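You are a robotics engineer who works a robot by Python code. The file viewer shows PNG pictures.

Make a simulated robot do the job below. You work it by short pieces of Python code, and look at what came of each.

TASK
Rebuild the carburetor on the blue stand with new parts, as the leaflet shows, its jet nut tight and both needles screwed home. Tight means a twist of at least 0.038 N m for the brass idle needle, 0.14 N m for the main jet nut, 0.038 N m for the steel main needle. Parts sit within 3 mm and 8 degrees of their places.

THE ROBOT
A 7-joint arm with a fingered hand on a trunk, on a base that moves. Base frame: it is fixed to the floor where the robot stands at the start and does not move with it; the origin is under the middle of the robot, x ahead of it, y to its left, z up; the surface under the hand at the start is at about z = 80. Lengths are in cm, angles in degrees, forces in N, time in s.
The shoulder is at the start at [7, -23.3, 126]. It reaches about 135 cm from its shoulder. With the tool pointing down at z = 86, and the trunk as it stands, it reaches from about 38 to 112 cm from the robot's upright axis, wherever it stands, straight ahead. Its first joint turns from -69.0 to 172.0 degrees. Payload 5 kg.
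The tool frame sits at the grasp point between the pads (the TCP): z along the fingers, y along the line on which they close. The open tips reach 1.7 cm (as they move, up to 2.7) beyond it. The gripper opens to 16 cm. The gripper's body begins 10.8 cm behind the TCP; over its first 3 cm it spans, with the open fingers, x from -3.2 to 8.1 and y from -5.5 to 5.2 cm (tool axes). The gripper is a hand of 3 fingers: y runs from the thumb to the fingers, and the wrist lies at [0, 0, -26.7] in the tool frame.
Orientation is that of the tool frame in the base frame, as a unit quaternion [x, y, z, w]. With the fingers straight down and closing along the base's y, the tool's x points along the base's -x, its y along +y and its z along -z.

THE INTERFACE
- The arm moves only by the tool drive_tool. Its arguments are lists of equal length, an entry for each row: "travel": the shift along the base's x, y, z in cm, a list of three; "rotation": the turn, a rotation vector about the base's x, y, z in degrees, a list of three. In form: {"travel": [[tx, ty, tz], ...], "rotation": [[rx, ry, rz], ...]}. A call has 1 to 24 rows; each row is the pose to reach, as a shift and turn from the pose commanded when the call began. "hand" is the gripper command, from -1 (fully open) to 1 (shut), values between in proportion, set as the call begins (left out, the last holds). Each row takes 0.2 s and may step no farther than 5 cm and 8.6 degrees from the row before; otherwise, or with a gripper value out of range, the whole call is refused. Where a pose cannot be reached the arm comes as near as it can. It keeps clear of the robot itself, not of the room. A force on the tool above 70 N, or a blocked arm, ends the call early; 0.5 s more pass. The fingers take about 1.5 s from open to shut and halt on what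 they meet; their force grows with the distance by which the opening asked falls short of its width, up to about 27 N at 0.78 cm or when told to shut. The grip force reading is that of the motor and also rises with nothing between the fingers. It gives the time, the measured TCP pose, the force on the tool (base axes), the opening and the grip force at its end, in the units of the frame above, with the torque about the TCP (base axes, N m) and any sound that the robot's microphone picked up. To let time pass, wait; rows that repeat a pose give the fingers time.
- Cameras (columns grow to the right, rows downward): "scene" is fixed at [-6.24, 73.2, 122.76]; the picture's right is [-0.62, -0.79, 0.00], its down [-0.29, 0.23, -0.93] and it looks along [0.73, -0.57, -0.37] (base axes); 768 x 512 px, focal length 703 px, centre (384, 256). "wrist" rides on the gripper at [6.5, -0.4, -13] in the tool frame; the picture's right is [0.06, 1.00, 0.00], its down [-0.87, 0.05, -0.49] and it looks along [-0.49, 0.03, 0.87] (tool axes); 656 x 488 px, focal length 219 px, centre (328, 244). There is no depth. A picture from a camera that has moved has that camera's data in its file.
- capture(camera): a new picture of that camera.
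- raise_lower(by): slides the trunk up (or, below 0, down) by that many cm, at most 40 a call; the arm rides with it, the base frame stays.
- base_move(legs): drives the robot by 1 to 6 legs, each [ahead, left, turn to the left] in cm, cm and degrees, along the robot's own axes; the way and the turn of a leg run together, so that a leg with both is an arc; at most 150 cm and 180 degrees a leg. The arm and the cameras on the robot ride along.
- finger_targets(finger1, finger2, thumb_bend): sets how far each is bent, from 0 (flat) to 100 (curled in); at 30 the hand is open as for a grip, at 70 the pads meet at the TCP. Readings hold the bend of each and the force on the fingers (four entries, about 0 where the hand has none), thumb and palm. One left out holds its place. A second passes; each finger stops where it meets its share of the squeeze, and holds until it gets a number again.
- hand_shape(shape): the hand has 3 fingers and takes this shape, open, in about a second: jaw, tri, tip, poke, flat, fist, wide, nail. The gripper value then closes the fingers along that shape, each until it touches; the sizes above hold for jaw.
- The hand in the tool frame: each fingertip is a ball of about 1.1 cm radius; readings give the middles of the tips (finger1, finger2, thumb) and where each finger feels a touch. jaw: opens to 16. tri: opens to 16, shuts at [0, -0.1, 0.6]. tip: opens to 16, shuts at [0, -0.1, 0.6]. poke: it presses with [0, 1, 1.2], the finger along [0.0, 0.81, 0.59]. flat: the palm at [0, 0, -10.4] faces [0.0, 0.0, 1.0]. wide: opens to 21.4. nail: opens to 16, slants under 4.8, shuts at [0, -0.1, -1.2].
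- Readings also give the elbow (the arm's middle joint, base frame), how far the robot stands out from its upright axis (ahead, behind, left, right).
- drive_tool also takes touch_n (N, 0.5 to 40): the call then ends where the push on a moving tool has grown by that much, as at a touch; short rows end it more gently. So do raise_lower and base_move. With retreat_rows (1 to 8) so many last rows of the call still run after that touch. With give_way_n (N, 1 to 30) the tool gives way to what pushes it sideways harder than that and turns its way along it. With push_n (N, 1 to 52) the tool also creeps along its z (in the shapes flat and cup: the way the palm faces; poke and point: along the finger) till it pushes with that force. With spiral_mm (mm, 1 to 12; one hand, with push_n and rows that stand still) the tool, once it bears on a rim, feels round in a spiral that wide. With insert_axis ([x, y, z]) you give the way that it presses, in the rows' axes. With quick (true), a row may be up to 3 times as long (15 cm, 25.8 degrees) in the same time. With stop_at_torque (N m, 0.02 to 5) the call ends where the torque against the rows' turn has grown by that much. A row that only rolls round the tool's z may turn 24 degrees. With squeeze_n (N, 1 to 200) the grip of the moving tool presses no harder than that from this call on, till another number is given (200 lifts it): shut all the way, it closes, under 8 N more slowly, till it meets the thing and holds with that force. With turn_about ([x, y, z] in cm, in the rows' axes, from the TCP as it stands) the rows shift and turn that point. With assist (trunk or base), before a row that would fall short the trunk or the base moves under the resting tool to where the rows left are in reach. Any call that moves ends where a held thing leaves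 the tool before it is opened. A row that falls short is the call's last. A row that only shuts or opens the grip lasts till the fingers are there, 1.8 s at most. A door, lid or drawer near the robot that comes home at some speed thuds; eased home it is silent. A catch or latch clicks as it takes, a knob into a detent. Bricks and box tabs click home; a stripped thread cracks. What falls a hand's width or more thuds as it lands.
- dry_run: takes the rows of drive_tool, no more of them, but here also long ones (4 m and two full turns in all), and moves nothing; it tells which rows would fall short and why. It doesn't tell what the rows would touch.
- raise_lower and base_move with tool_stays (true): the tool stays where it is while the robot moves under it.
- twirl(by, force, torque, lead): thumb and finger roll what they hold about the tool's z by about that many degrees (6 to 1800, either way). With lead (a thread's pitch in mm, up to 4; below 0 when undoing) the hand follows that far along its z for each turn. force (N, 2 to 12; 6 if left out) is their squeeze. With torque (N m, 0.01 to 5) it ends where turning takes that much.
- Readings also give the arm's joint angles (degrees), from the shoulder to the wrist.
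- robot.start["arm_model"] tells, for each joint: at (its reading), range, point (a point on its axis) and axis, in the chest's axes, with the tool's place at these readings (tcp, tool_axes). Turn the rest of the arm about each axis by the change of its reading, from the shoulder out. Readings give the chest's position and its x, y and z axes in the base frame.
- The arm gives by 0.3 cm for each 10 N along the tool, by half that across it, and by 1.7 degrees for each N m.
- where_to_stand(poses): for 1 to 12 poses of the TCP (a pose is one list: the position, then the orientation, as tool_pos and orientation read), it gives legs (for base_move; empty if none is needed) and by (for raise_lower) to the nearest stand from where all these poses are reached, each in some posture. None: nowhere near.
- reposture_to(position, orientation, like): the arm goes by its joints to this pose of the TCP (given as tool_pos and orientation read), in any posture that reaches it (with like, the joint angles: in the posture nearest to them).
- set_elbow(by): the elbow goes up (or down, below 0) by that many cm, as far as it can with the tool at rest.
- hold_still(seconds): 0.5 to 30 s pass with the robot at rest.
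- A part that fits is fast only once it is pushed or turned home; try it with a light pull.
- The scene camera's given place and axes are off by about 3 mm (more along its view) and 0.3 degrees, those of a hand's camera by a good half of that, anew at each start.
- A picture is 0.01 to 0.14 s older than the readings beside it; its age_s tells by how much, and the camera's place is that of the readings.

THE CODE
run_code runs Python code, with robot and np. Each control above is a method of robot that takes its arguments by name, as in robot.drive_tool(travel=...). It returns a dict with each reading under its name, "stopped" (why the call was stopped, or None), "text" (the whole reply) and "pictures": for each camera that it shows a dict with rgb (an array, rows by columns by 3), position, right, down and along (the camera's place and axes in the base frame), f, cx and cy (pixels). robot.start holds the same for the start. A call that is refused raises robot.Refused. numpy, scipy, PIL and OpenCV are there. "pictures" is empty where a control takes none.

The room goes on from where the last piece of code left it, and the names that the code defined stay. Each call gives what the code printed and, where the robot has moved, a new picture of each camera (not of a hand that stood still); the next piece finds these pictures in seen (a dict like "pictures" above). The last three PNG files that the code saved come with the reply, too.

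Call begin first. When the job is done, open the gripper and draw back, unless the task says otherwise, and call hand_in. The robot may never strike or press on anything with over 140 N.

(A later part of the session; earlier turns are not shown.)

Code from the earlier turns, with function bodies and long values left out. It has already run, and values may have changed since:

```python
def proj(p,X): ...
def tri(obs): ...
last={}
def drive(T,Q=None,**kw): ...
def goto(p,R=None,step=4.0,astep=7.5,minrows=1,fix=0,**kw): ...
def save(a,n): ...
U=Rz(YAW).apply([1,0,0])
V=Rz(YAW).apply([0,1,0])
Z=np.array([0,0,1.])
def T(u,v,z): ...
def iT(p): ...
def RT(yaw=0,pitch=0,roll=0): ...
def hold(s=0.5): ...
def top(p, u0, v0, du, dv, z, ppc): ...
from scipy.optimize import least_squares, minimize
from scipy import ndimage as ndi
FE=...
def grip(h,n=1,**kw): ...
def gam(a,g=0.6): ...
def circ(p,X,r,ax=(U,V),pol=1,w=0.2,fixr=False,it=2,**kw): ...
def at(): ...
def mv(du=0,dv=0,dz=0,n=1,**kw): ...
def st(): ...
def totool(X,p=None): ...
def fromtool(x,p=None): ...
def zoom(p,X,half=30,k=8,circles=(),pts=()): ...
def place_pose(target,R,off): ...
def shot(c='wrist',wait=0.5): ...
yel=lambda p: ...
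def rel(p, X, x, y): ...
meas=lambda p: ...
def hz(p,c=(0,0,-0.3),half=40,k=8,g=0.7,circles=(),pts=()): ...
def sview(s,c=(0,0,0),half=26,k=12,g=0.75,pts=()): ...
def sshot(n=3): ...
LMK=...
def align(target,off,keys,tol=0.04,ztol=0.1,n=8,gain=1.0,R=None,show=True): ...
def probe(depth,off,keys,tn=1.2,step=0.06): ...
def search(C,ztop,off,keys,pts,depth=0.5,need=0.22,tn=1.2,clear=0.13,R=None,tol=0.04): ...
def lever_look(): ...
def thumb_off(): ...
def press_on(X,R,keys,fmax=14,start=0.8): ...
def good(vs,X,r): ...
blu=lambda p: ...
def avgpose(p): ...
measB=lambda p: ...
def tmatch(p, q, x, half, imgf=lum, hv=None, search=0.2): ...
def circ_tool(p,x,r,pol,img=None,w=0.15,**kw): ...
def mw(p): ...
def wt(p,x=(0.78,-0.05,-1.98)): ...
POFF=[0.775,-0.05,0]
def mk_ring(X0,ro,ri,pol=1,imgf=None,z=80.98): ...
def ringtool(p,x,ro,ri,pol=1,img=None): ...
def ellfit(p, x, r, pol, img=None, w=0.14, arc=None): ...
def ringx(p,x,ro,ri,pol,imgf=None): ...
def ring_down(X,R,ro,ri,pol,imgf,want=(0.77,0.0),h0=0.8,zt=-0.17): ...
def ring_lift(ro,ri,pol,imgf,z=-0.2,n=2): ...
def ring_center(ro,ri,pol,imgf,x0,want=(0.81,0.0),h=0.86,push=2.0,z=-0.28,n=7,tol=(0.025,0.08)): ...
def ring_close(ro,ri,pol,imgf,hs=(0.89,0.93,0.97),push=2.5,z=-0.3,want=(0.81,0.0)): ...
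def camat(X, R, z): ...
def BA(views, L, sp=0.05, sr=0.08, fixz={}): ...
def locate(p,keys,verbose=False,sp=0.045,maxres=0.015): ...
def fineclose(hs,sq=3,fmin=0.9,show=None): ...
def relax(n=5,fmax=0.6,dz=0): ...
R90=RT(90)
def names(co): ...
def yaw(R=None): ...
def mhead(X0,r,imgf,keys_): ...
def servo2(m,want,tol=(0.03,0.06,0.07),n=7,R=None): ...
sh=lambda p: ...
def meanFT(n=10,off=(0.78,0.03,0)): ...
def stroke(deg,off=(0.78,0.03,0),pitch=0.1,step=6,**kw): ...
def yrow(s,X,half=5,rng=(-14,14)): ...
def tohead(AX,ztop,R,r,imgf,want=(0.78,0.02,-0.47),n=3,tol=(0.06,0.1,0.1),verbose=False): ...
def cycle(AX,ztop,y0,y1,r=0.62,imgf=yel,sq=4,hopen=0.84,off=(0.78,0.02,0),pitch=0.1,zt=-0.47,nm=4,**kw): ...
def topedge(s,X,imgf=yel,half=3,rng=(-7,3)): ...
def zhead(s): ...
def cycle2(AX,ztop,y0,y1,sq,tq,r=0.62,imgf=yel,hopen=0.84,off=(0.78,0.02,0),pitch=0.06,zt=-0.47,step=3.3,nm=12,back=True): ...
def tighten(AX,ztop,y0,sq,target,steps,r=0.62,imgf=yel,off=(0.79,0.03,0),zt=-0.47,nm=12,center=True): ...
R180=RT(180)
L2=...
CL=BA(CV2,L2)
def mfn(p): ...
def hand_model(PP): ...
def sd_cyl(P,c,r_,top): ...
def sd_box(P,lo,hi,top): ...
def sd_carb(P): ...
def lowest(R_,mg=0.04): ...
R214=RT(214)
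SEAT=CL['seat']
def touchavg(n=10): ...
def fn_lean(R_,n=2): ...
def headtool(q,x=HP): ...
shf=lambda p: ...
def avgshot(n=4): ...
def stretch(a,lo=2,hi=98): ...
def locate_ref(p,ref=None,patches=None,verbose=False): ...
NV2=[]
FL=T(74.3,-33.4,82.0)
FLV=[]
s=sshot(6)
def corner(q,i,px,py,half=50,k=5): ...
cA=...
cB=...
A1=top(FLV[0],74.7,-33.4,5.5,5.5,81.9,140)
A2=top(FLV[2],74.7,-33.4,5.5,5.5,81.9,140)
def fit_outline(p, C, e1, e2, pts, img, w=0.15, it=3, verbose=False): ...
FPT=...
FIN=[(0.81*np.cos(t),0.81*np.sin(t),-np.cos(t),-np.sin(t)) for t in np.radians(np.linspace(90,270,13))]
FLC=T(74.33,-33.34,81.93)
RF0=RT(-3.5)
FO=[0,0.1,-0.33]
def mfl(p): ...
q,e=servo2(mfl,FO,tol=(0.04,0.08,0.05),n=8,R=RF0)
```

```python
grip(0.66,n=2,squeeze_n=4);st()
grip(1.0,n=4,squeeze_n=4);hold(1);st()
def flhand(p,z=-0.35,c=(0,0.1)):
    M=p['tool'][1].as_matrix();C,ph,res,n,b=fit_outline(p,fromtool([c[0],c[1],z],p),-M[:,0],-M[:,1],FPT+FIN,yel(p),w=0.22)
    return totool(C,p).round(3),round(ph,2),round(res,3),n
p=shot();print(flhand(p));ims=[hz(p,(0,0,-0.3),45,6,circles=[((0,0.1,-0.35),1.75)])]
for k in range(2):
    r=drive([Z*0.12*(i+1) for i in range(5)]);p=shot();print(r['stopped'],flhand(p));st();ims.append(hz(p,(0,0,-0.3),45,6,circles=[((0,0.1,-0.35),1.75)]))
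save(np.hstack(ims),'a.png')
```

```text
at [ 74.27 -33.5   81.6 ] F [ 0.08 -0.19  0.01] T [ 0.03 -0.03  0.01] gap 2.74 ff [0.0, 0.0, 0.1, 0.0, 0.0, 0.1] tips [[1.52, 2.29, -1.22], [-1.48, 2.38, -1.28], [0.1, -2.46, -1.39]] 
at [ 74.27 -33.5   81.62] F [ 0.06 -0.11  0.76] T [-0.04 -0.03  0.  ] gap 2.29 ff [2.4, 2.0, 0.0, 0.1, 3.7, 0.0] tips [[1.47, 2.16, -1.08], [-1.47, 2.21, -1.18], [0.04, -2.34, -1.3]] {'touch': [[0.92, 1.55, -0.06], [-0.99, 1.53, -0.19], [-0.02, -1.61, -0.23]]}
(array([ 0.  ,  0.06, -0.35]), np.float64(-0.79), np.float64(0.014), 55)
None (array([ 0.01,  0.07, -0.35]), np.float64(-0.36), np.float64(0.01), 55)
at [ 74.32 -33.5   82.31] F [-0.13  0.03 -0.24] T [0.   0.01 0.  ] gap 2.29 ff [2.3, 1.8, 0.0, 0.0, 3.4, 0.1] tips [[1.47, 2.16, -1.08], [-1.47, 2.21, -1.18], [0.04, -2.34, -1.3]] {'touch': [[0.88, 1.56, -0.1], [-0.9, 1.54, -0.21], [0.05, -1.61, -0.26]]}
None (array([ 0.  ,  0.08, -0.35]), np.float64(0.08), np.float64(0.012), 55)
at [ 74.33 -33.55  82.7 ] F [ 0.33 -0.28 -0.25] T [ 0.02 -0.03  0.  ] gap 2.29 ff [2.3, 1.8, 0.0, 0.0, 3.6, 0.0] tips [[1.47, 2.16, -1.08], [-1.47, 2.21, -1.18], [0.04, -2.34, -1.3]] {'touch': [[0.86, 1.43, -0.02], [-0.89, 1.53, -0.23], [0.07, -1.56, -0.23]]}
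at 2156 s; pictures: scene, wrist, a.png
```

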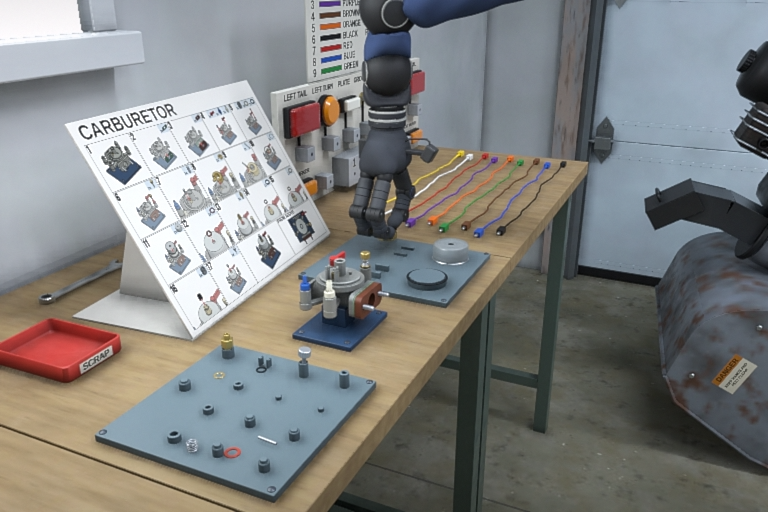

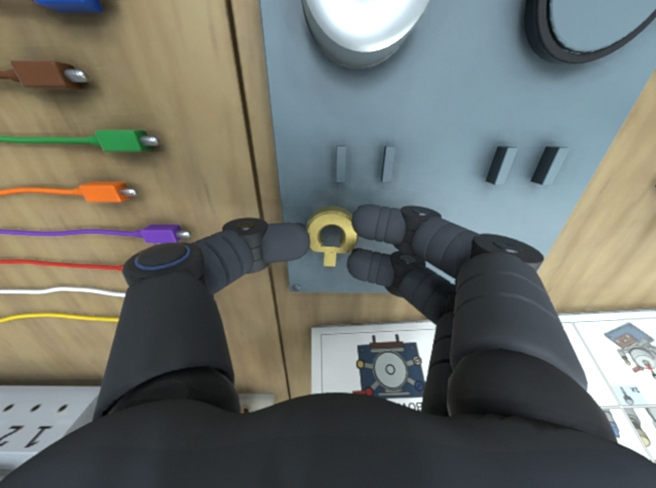

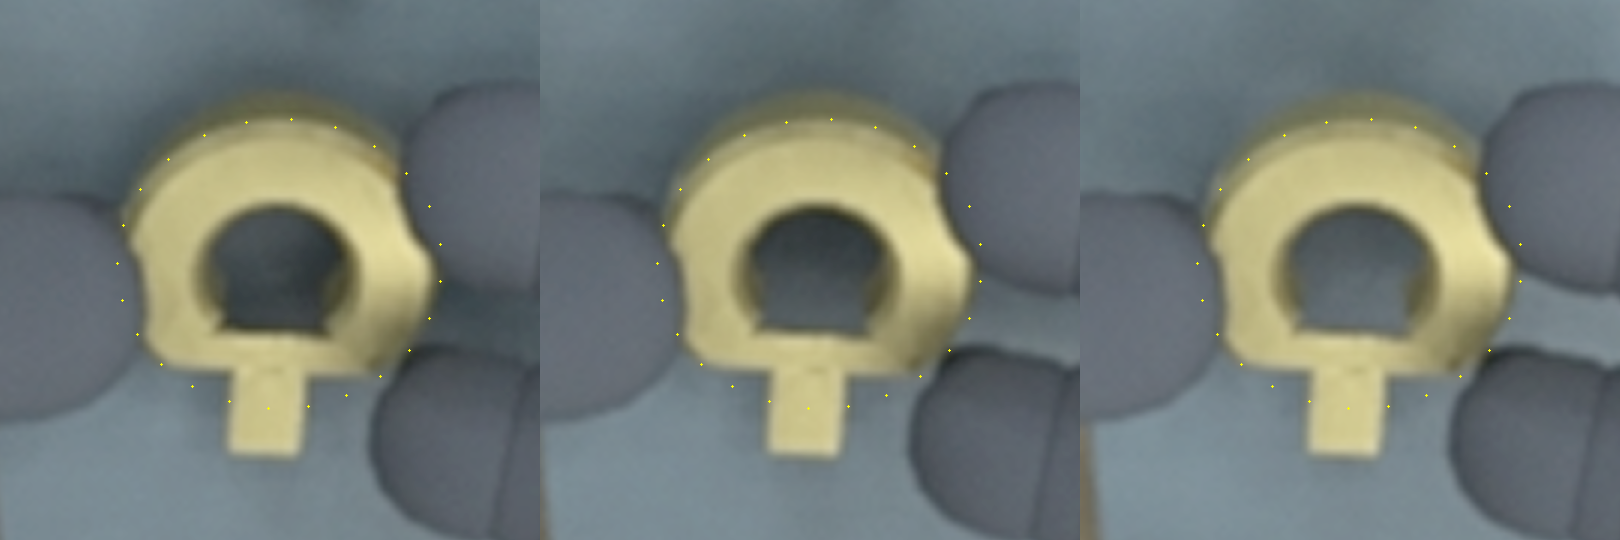

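```python
TUBE=FE['tube'][0];FO=[0,0.07,-0.35]
for k_ in ('wtop','ihead'): FE[k_]=(CL[k_],L2[k_][1]);LMK[k_]=(L2[k_][1],L2[k_][2],{'imgf':L2[k_][3]} if L2[k_][3] else {})
mv(dz=11.5,n=12)
r=goto(place_pose(TUBE+Z*5,R90,FO),R90,step=1.2,astep=2.5);st()
p=avgshot(3);print(flhand(p));q0=locate(p,['tube','seat','ihead','wtop'],verbose=True)
r=goto(place_pose(TUBE+Z*1.5,R90,FO),R90,step=0.5,touch_n=2);st()
p=avgshot(3);print(flhand(p));q=locate(p,['tube','ihead','wtop'],verbose=True)
save(np.hstack([hz(q0,(0,0,2),55,7),hz(q,(0,0,1),55,7,circles=[(totool(TUBE,q),0.72)])]),'a.png')
```

```text
at [67.7  -4.89 94.31] F [ 0.81  0.04 -0.5 ] T [-0.05 -0.04 -0.04] gap 2.23 ff [2.7, 2.3, 0.1, 0.0, 4.4, 0.0] tips [[1.49, 2.05, -1.07], [-1.43, 2.23, -1.18], [0.04, -2.34, -1.3]] {'touch': [[0.9, 1.52, -0.09], [-0.91, 1.54, -0.23], [0.08, -1.56, -0.15]]}
(array([ 0.02, -0.  , -0.35]), np.float64(-1.2), np.float64(0.01), 51)
    tube [-0.006, -0.003, 0.0] 0.423 0.019 38
    seat [0.109, -0.207, 0.0] 0.402 0.027 31
    ihead [-0.008, 0.084, 0.0] 0.639 0.01 48
    wtop [0.012, 0.086, 0.0] 0.111 0.002 48
at [67.64 -4.94 90.6 ] F [-0.94  0.14  0.  ] T [0.   0.01 0.02] gap 2.23 ff [2.1, 2.6, 0.0, 0.0, 3.9, 0.0] tips [[1.49, 2.05, -1.07], [-1.43, 2.23, -1.18], [0.04, -2.34, -1.3]] {'touch': [[0.81, 1.52, -0.12], [-0.91, 1.53, -0.2], [0.05, -1.57, -0.23]]}
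(array([ 0.03,  0.02, -0.35]), np.float64(-0.68), np.float64(0.021), 53)
    tube [-0.029, 0.206, 0.0] 0.414 0.023 39
    ihead [-0.032, 0.056, 0.0] 0.633 0.014 48
    wtop [-0.034, 0.094, 0.0] 0.111 0.01 48
at 2170 s; pictures: scene, wrist, a.png
```

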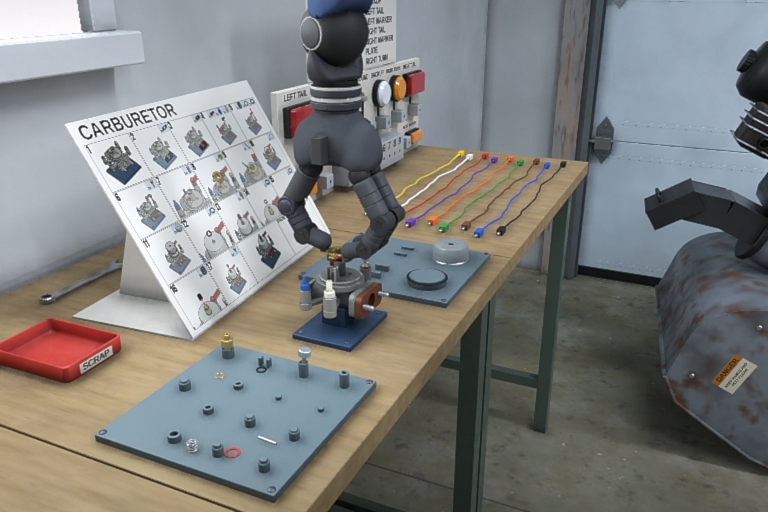

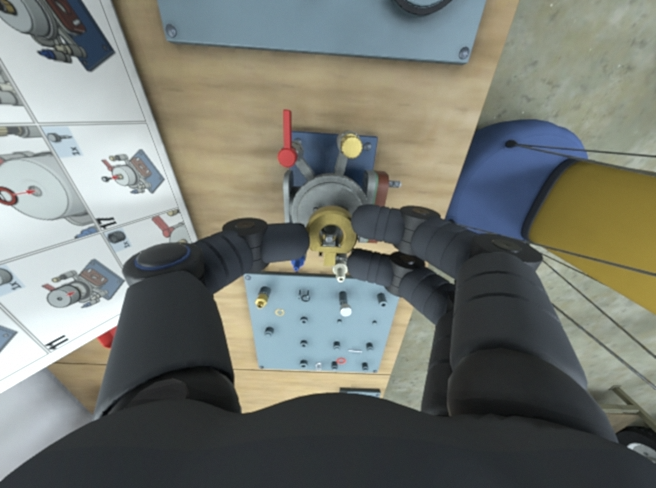

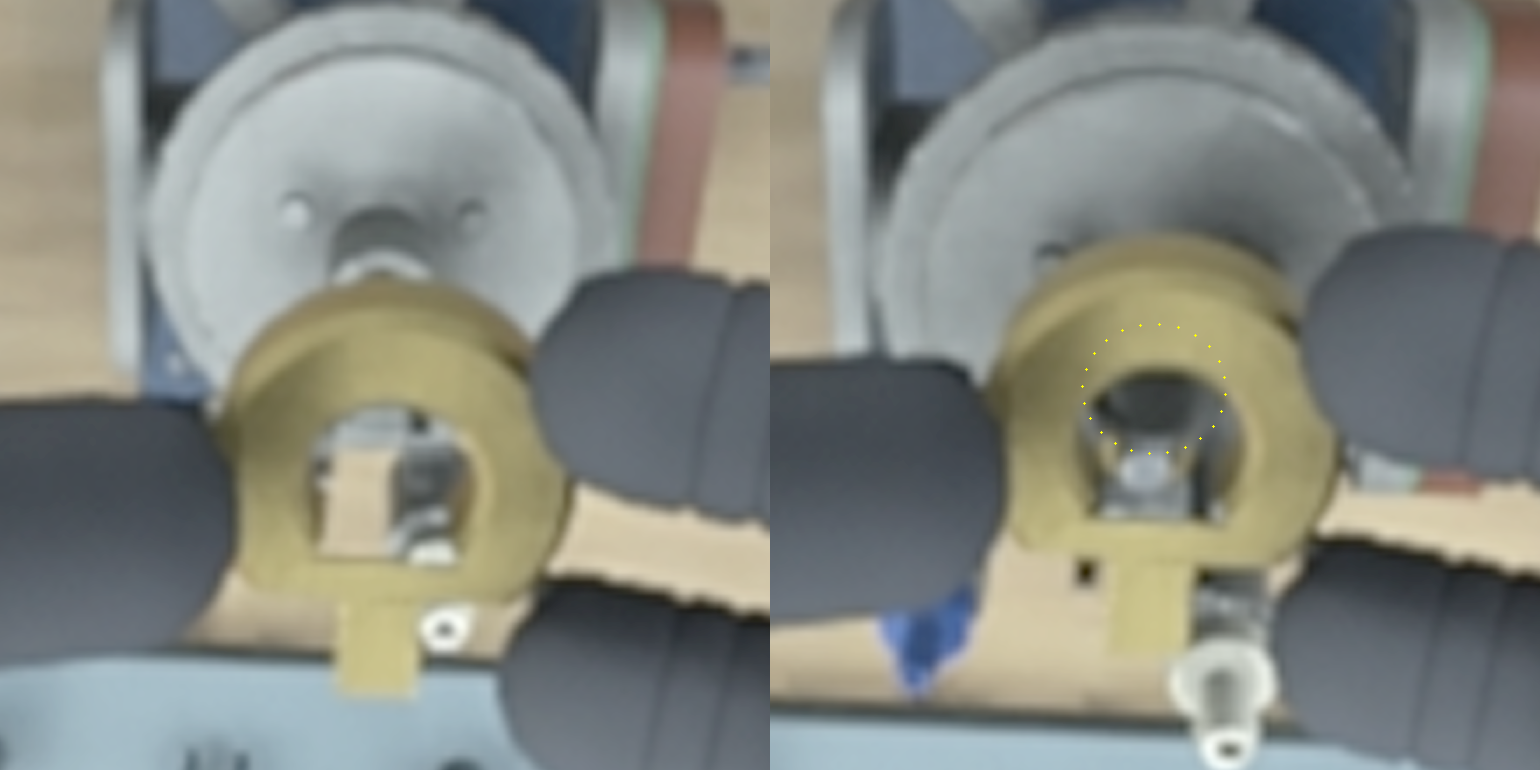

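```python
LMK['wtop']=(0.115,1);LMK['ihead']=(0.635,-1,{'imgf':yel})
fk_=['ihead','wtop'];FO=[0.02,0.01,-0.35];RFL=RT(89.6)
q,d=align(TUBE+Z*1.25,FO,fk_,tol=0.035,ztol=0.1,n=7,R=RFL)
q,X=probe(0.85,FO,fk_,tn=1.2,step=0.06);st();print(flhand(q))
POSTS=[T(u_,v_,89.45) for u_ in (67.17,68.08) for v_ in (-3.1,-2.37)]
p=avgshot(4);q=locate(p,fk_)
save(np.hstack([hz(q,(-1,0,0),32,12),hz(q,(-1,0,0),32,12,circles=[(totool(TUBE,q),0.72)],pts=[totool(x_,q) for x_ in POSTS])]),'a.png')
```

```text
err [0.012, 0.108, -0.134] 2
  err [-0.006, 0.021, 0.014] 2
probe TOUCH [67.627, -4.821, 90.482] F [ 1.34 -1.13  0.47] ff [2.5, 1.8, 0.1, 0.0, 5.0, 0.0]
at [67.69 -4.77 90.17] F [ 1.34 -1.13  0.47] T [-0.03  0.03  0.01] gap 2.23 ff [2.5, 1.8, 0.1, 0.0, 5.0, 0.0] tips [[1.49, 2.05, -1.07], [-1.43, 2.23, -1.18], [0.04, -2.34, -1.3]] {'touch': [[0.94, 1.51, -0.04], [-0.93, 1.61, -0.26], [0.0, -1.55, -0.23]]}
(array([ 0.07,  0.02, -0.35]), np.float64(0.17), np.float64(0.03), 53)
at 2175 s; pictures: scene, wrist, a.png
```

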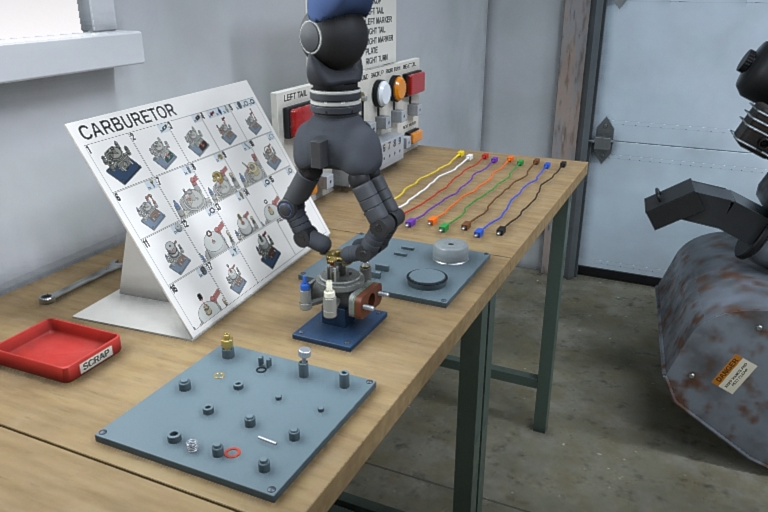

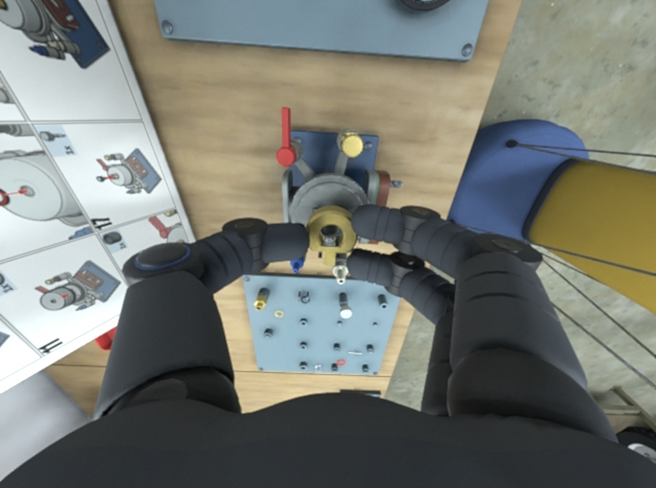

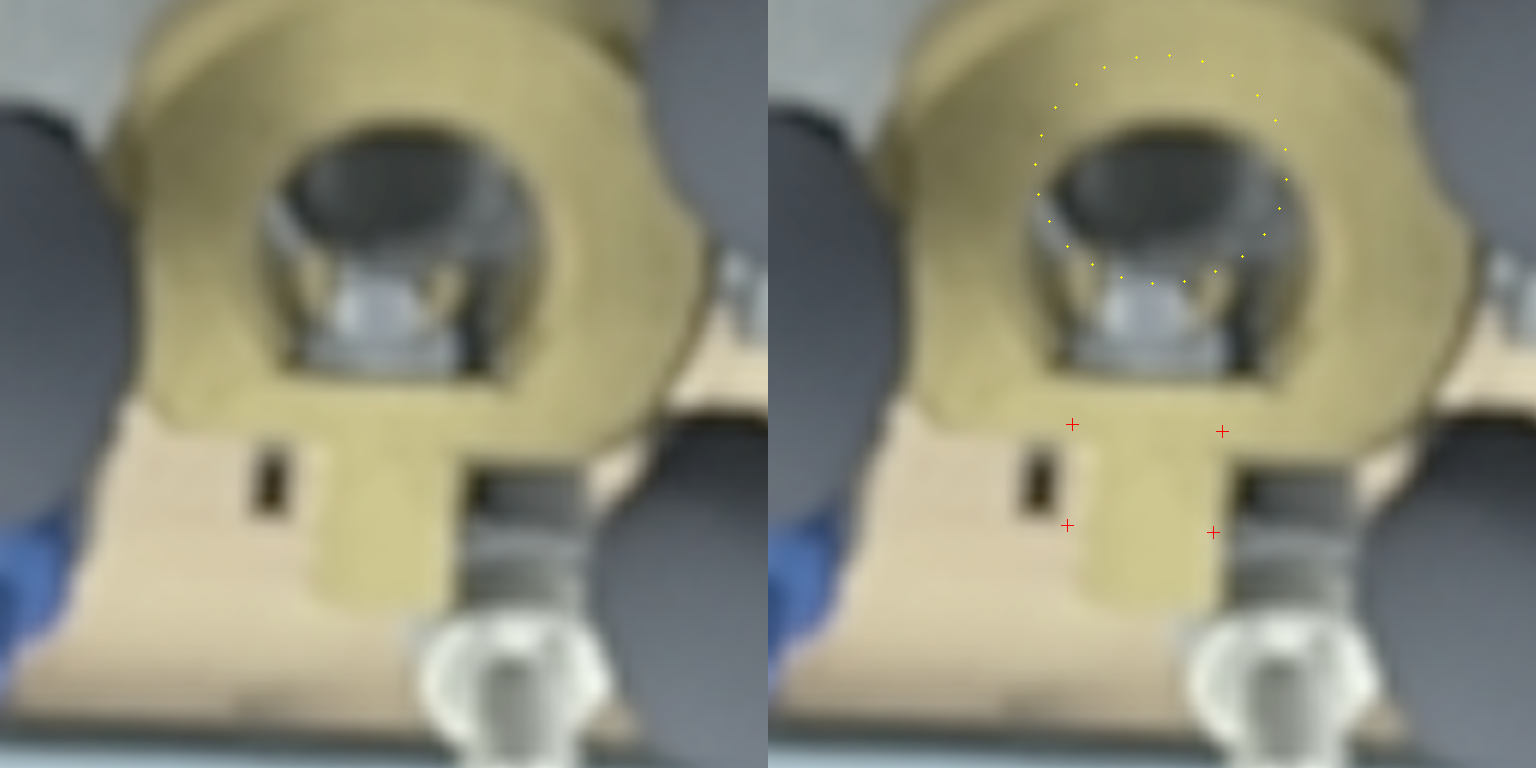

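```python
mv(0.05,-0.05,0.03)
for k in range(4):
    relax(n=2,fmax=0.8)
    q,X=probe(min(0.9,at()[2]-89.3),FO,fk_,tn=1.3,step=0.06);st()
    if X[2]<89.8 or last['mean force'][2]>1.2: break
p=avgshot(4);q=locate(p,fk_);print(flhand(q))
save(np.hstack([hz(q,(-1,0,0),32,12),hz(q,(-1,0,0),32,12,circles=[(totool(TUBE,q),0.72)],pts=[totool(x_,q) for x_ in POSTS])]),'a.png')
```

```text
relax [-0.06 -0.15  0.04] [2.3, 2.7, 0.0, 0.0, 4.3, 0.0]
probe free [67.689, -4.88, 89.678] F [-0.21 -0.37 -0.1 ] ff [2.2, 2.7, 0.0, 0.0, 4.2, 0.0]
at [67.87 -4.87 89.29] F [-0.21 -0.37 -0.1 ] T [-0.04  0.01  0.03] gap 2.23 ff [2.2, 2.7, 0.0, 0.0, 4.2, 0.0] tips [[1.49, 2.05, -1.07], [-1.43, 2.23, -1.18], [0.04, -2.34, -1.3]] {'touch': [[0.9, 1.55, -0.1], [-0.89, 1.49, -0.2], [0.01, -1.59, -0.15]]}
(array([ 0.03,  0.02, -0.35]), np.float64(-0.52), np.float64(0.019), 54)
at 2180 s; pictures: scene, wrist, a.png
```

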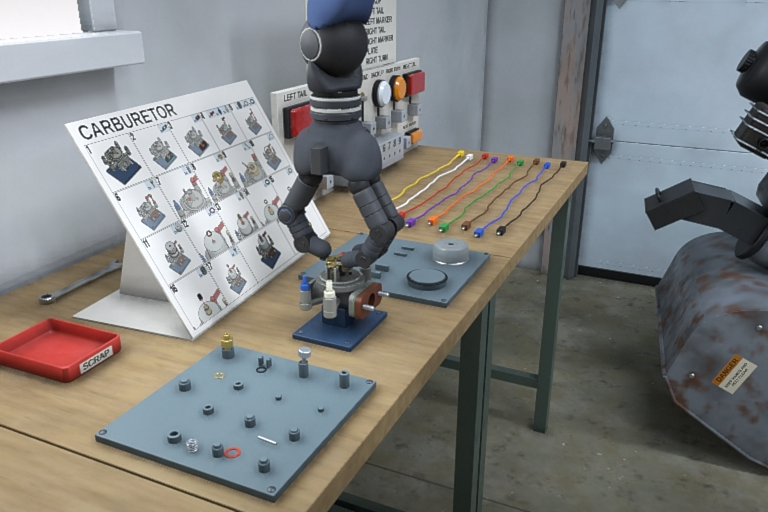

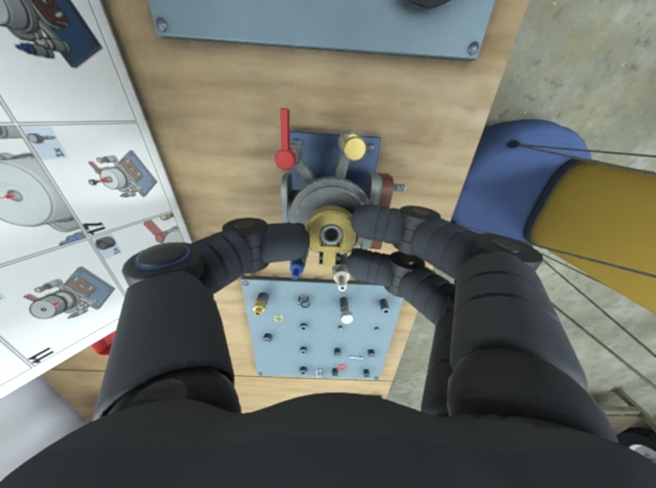

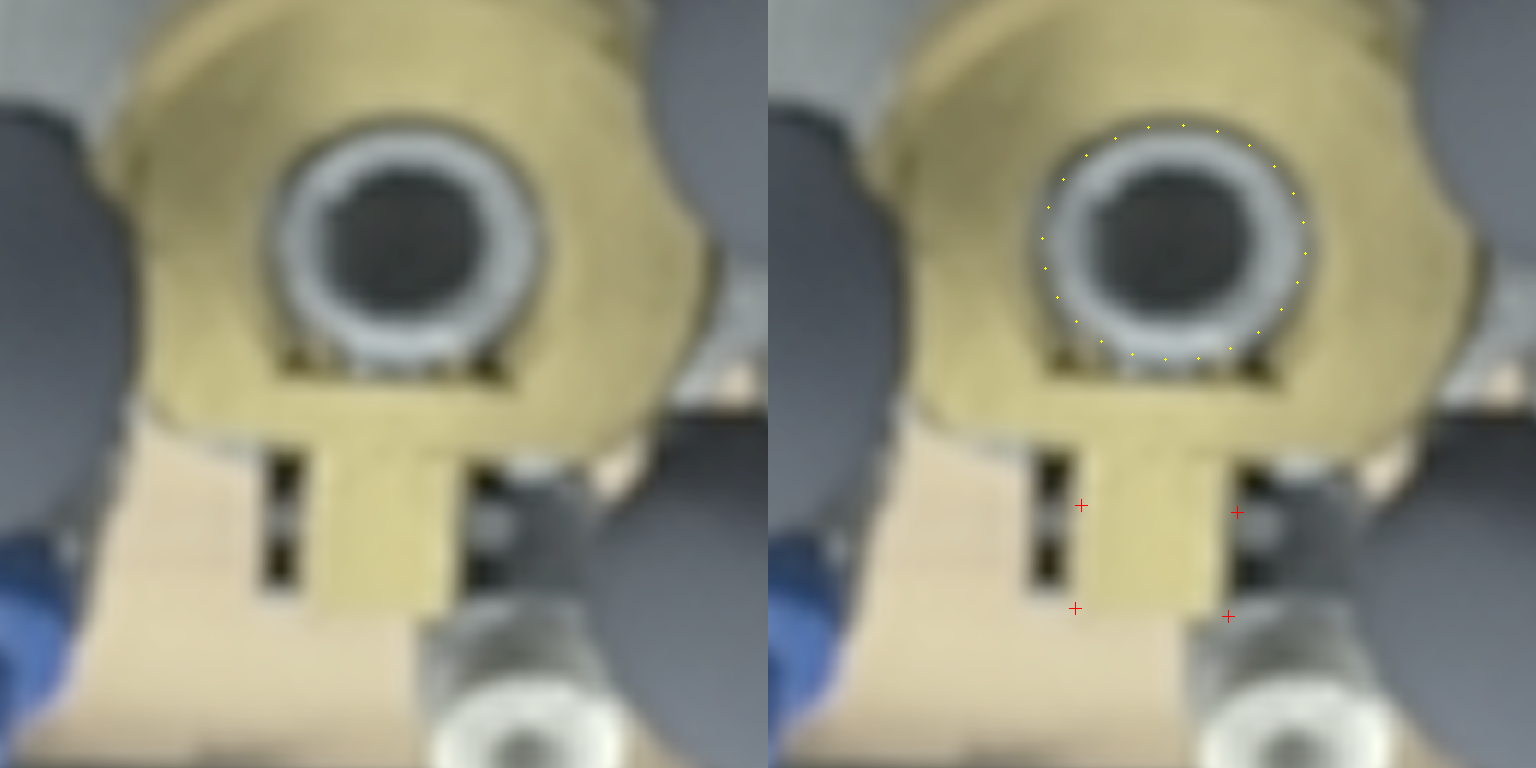

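```python
for k in range(4):
    q,X=probe(1.0,FO,fk_,tn=1.3,step=0.05);st()
    if last['mean force'][2]>0.9 or X[2]<88.75: break
    relax(n=2,fmax=0.8)
p=avgshot(4);q=locate(p,fk_);print(flhand(q))
s=sshot(5)
save(np.hstack([hz(q,(-1,0,0),32,12),gam(zoom(s,TUBE-Z*0.7,32,12),0.7)]),'a.png')
```

```text
probe TOUCH [67.752, -4.912, 89.247] F [-0.19 -0.2   0.23] ff [2.1, 2.5, 0.0, 0.0, 4.2, 0.1]
at [67.74 -4.91 88.85] F [-0.19 -0.2   0.23] T [-0.02  0.   -0.01] gap 2.23 ff [2.1, 2.5, 0.0, 0.0, 4.2, 0.1] tips [[1.49, 2.05, -1.07], [-1.43, 2.23, -1.18], [0.04, -2.34, -1.3]] {'touch': [[0.86, 1.46, -0.09], [-0.93, 1.55, -0.2], [0.04, -1.56, -0.22]]}
   relax [0.17 0.05 0.33] [2.2, 2.6, 0.0, 0.0, 4.2, 0.1]
probe TOUCH [67.661, -4.89, 89.143] F [-0.   -0.09 -0.04] ff [1.6, 1.8, 0.1, 0.1, 3.6, 0.0]
at [67.78 -4.88 88.8 ] F [-0.   -0.09 -0.04] T [-0.03 -0.01  0.  ] gap 2.23 ff [1.6, 1.8, 0.1, 0.1, 3.6, 0.0] tips [[1.49, 2.05, -1.07], [-1.49, 2.19, -1.18], [0.04, -2.34, -1.3]] {'touch': [[0.96, 1.42, -0.11], [-0.91, 1.45, -0.17], [-0.02, -1.58, -0.23]]}
   relax [-0.31  0.12 -0.18] [1.8, 1.9, 0.0, 0.0, 3.6, 0.0]
probe TOUCH [67.717, -4.862, 89.129] F [-0.12 -0.2  -0.06] ff [2.0, 2.2, 0.0, 0.0, 3.9, 0.1]
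at [67.7  -4.9  88.76] F [-0.12 -0.2  -0.06] T [-0.01  0.03  0.01] gap 2.23 ff [2.0, 2.2, 0.0, 0.0, 3.9, 0.1] tips [[1.49, 2.19, -1.02], [-1.49, 2.19, -1.18], [0.04, -2.34, -1.3]] {'touch': [[0.91, 1.44, -0.16], [-0.88, 1.5, -0.17], [0.01, -1.62, -0.26]]}
   relax [-0.06  0.08  0.08] [2.0, 2.2, 0.0, 0.1, 4.0, 0.0]
probe TOUCH [67.732, -4.904, 89.095] F [0.48 0.82 1.68] ff [2.1, 2.7, 0.0, 0.0, 5.1, 0.0]
at [67.71 -4.94 88.7 ] F [0.48 0.82 1.68] T [ 0.02 -0.    0.  ] gap 2.25 ff [2.1, 2.7, 0.0, 0.0, 5.1, 0.0] tips [[1.49, 2.19, -1.02], [-1.49, 2.19, -1.18], [0.04, -2.34, -1.3]] {'touch': [[0.9, 1.54, -0.11], [-0.89, 1.49, -0.2], [0.01, -1.56, -0.3]]}
(array([ 0.02,  0.06, -0.35]), np.float64(-0.08), np.float64(0.019), 53)
at 2192 s; pictures: scene, wrist, a.png
```

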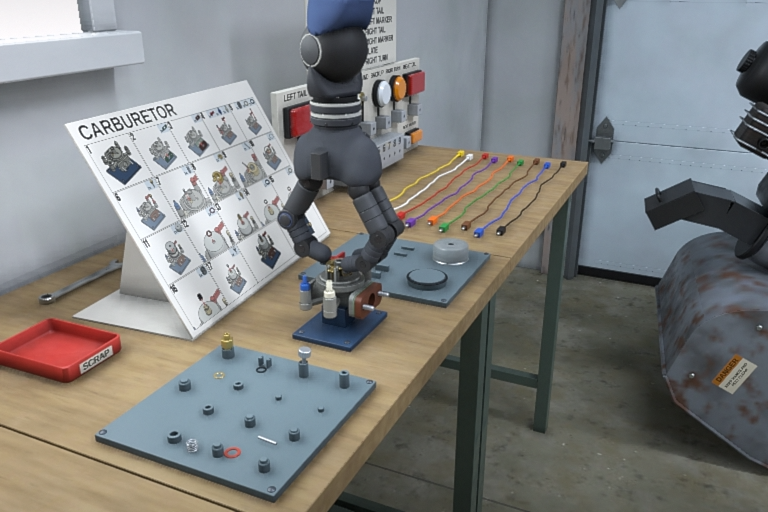

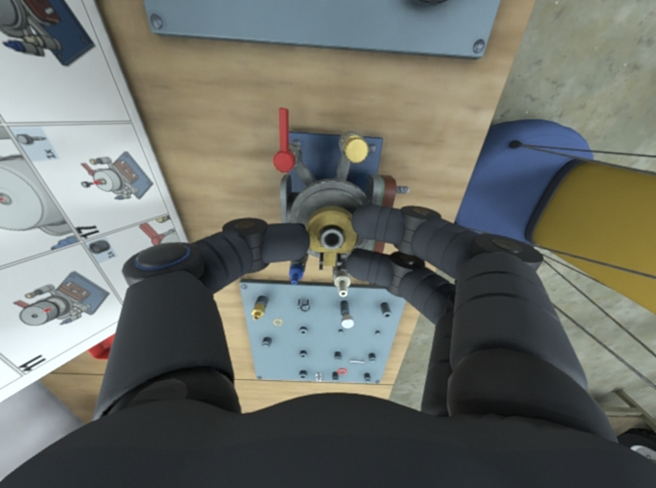

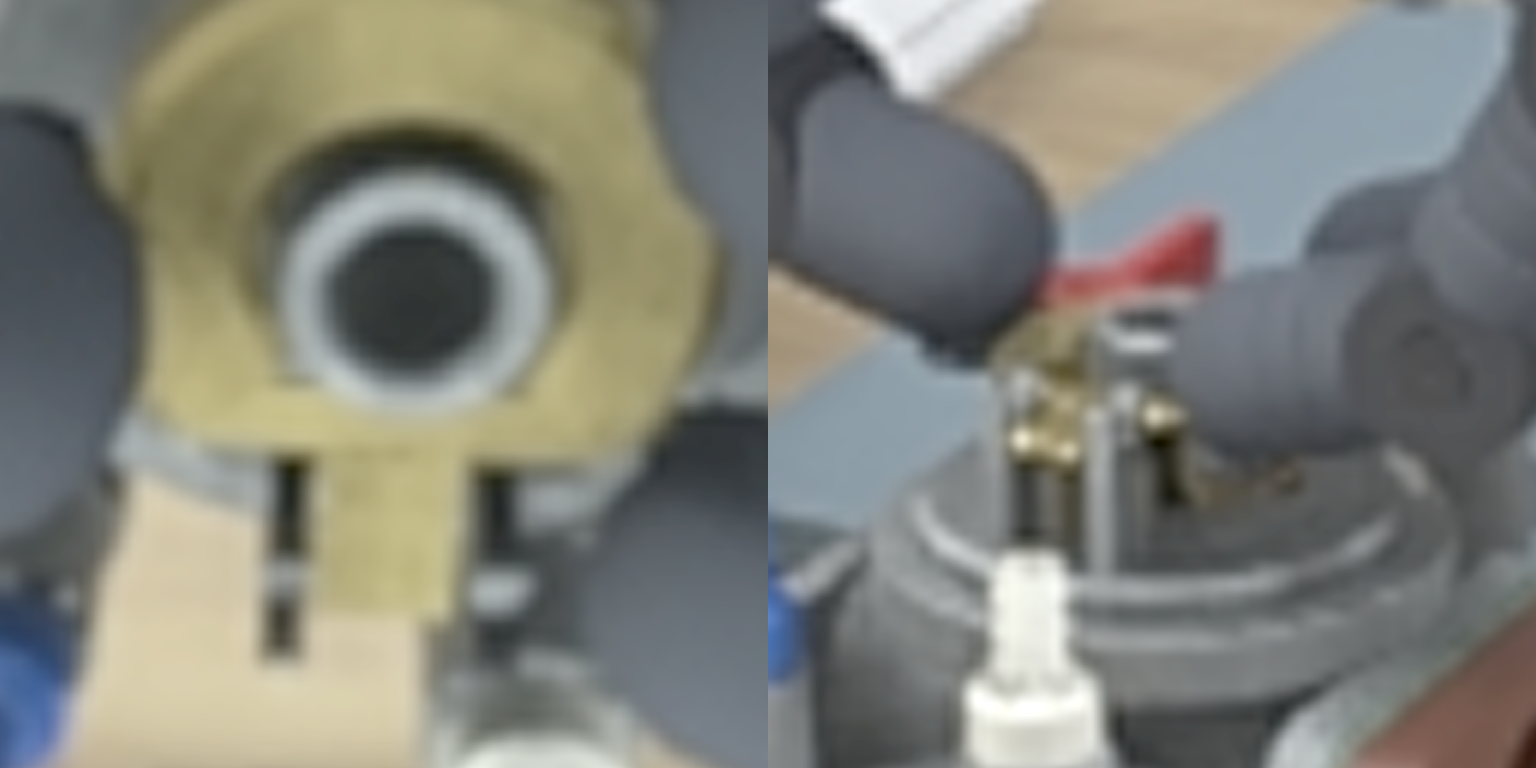

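```python
grip(0.6,n=3);st();mv(dz=2.5,n=6)
PV=[]
for tgt,R_ in [(place_pose(SEAT+Z*3,R90,[0,0,0]),R90),(camat(SEAT+T(0,0.8,0),R90,91),R90),(place_pose(SEAT+Z*2.2+T(0,0.8,0),R180,[0,0,0]),R180),(place_pose(SEAT+Z*2.2+T(6,0.8,0),R180,[0,0,0]),R180),(camat(SEAT+T(0,0.8,0),R180,90.6),R180),(camat(SEAT+T(-5,0.8,0),R180,90.6),R180)]:
    goto(tgt,R_,step=2);PV.append(locate(avgshot(4),['tube','ihead','wtop']))
s=sshot(8)
save(np.vstack([np.hstack([zoom(q,SEAT+T(0,0.3,0.7),30,9) for q in PV[:3]]),np.hstack([zoom(q,SEAT+T(0,0.3,0.7),30,9) for q in PV[3:]])]),'a.png')
save(gam(zoom(s,TUBE-Z*0.7,32,14),0.7),'b.png')
```

```text
at [67.72 -4.87 88.71] F [0.24 0.07 0.66] T [0.01 0.   0.  ] gap 3.04 ff [0.0, 0.0, 0.0, 0.0, 0.1, 0.0] tips [[1.45, 2.71, -1.12], [-1.47, 2.65, -1.06], [0.09, -2.79, -1.26]]
at 2207 s; pictures: scene, wrist, a.png, b.png
```

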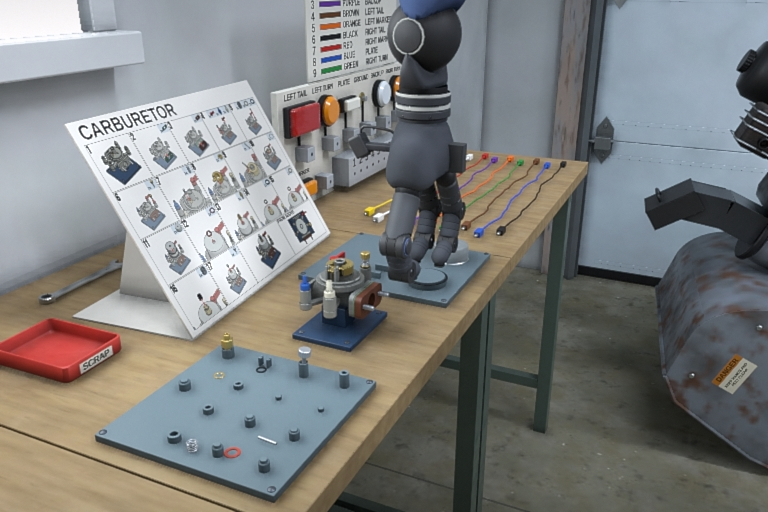

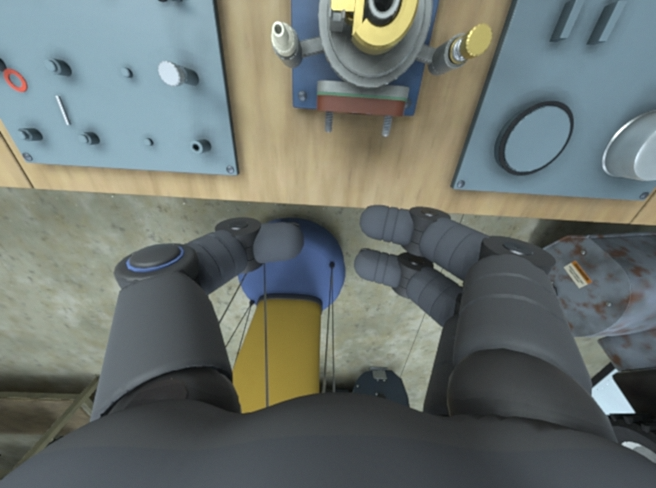

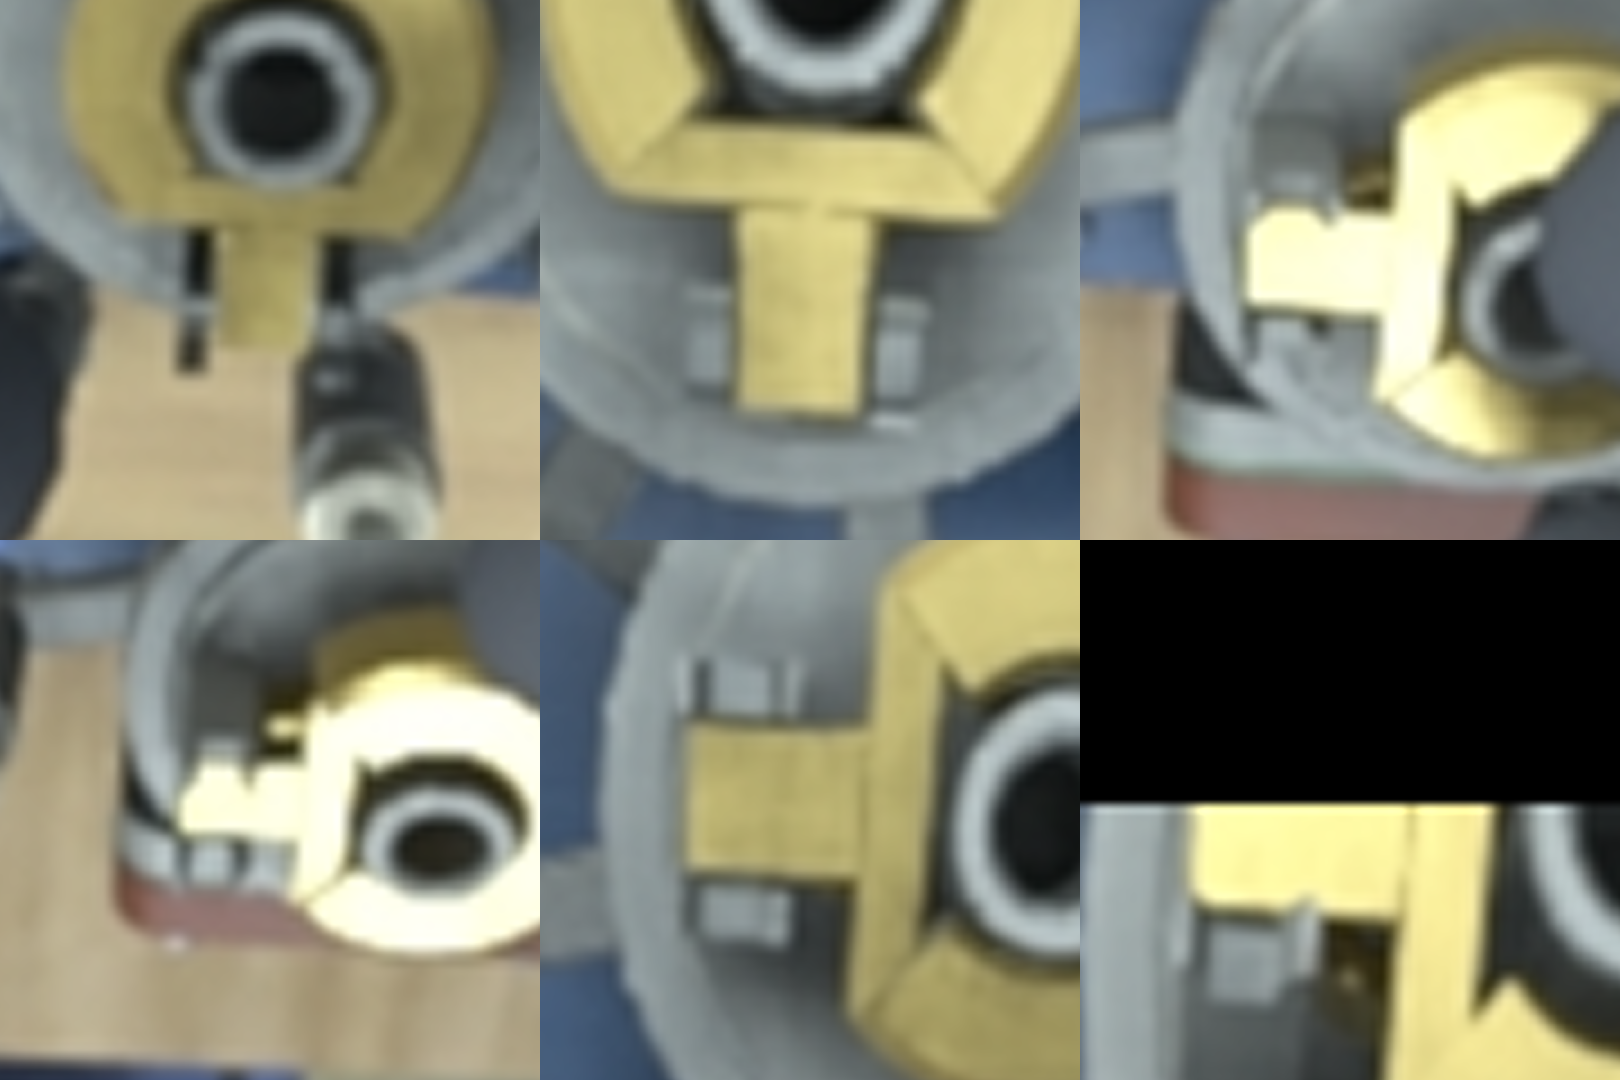

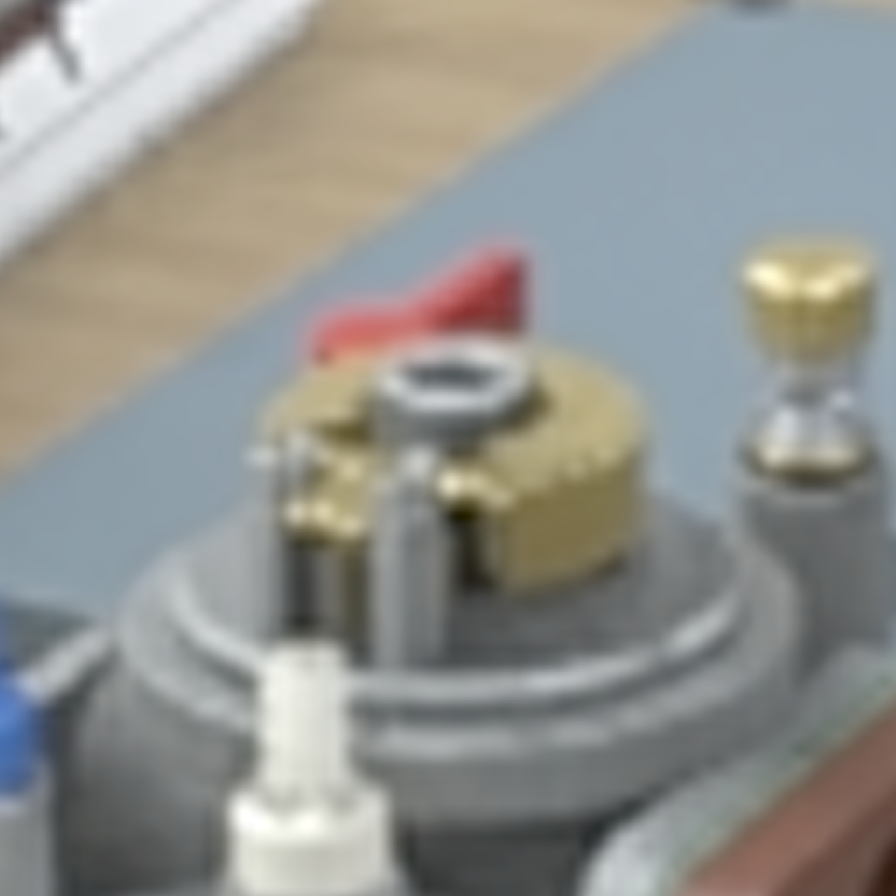

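```python
Cg=T(67.64,-4.83,89.0)
def tri_fit(views,Cg,pts,ctr):
    for it in range(2):
        ob=[]
        for q in views:
            C,ph,res,n,b=fit_outline(q,Cg,V,-U,pts,yel(q),w=0.2)
            f1=np.cos(np.radians(ph))*V-np.sin(np.radians(ph))*U
            if res<0.03: ob.append((q,*proj(q,C+ctr*f1)))
        X,rr=tri(ob);Cg=X-ctr*V
    print(iT(X).round(3),len(ob),np.abs(rr).max(),round(ph,1));return X
TABP=FPT[:31]
X1=tri_fit(PV[:5],Cg,TABP,1.8)
ov=[];Cz=T(67.64,-4.83,X1[2])
for sg in (1,-1):
    for a,b in [(2.38,0.41),(1.27,0.41),(1.27,1.22)]: ov.append(Cz+a*V+sg*b*U)
a=gam(zoom(s,TUBE-Z*0.7,28,14,circles=[(Cz,1.75),(Cz-Z*1.05,1.75),(TUBE,0.72,None,(0,0,255))],pts=ov),0.7)
b=zoom(PV[3],TUBE-Z*0.5,40,10,circles=[(Cz,1.75),(Cz-Z*1.05,1.75),(TUBE,0.72,None,(0,0,255))],pts=ov)
save(np.hstack([a,b[:784,:784]]),'a.png')
A1=top(PV[1],67.63,-2.9,2.4,2.4,89.45,300);A2=top(PV[4],67.63,-2.9,2.4,2.4,89.45,300)
save(np.hstack([stretch(A1),stretch(A2)]),'b.png')
```

```text
[67.66 -3.04 88.97] 5 0.3 -0.8
at 2207 s; pictures: a.png, b.png
```

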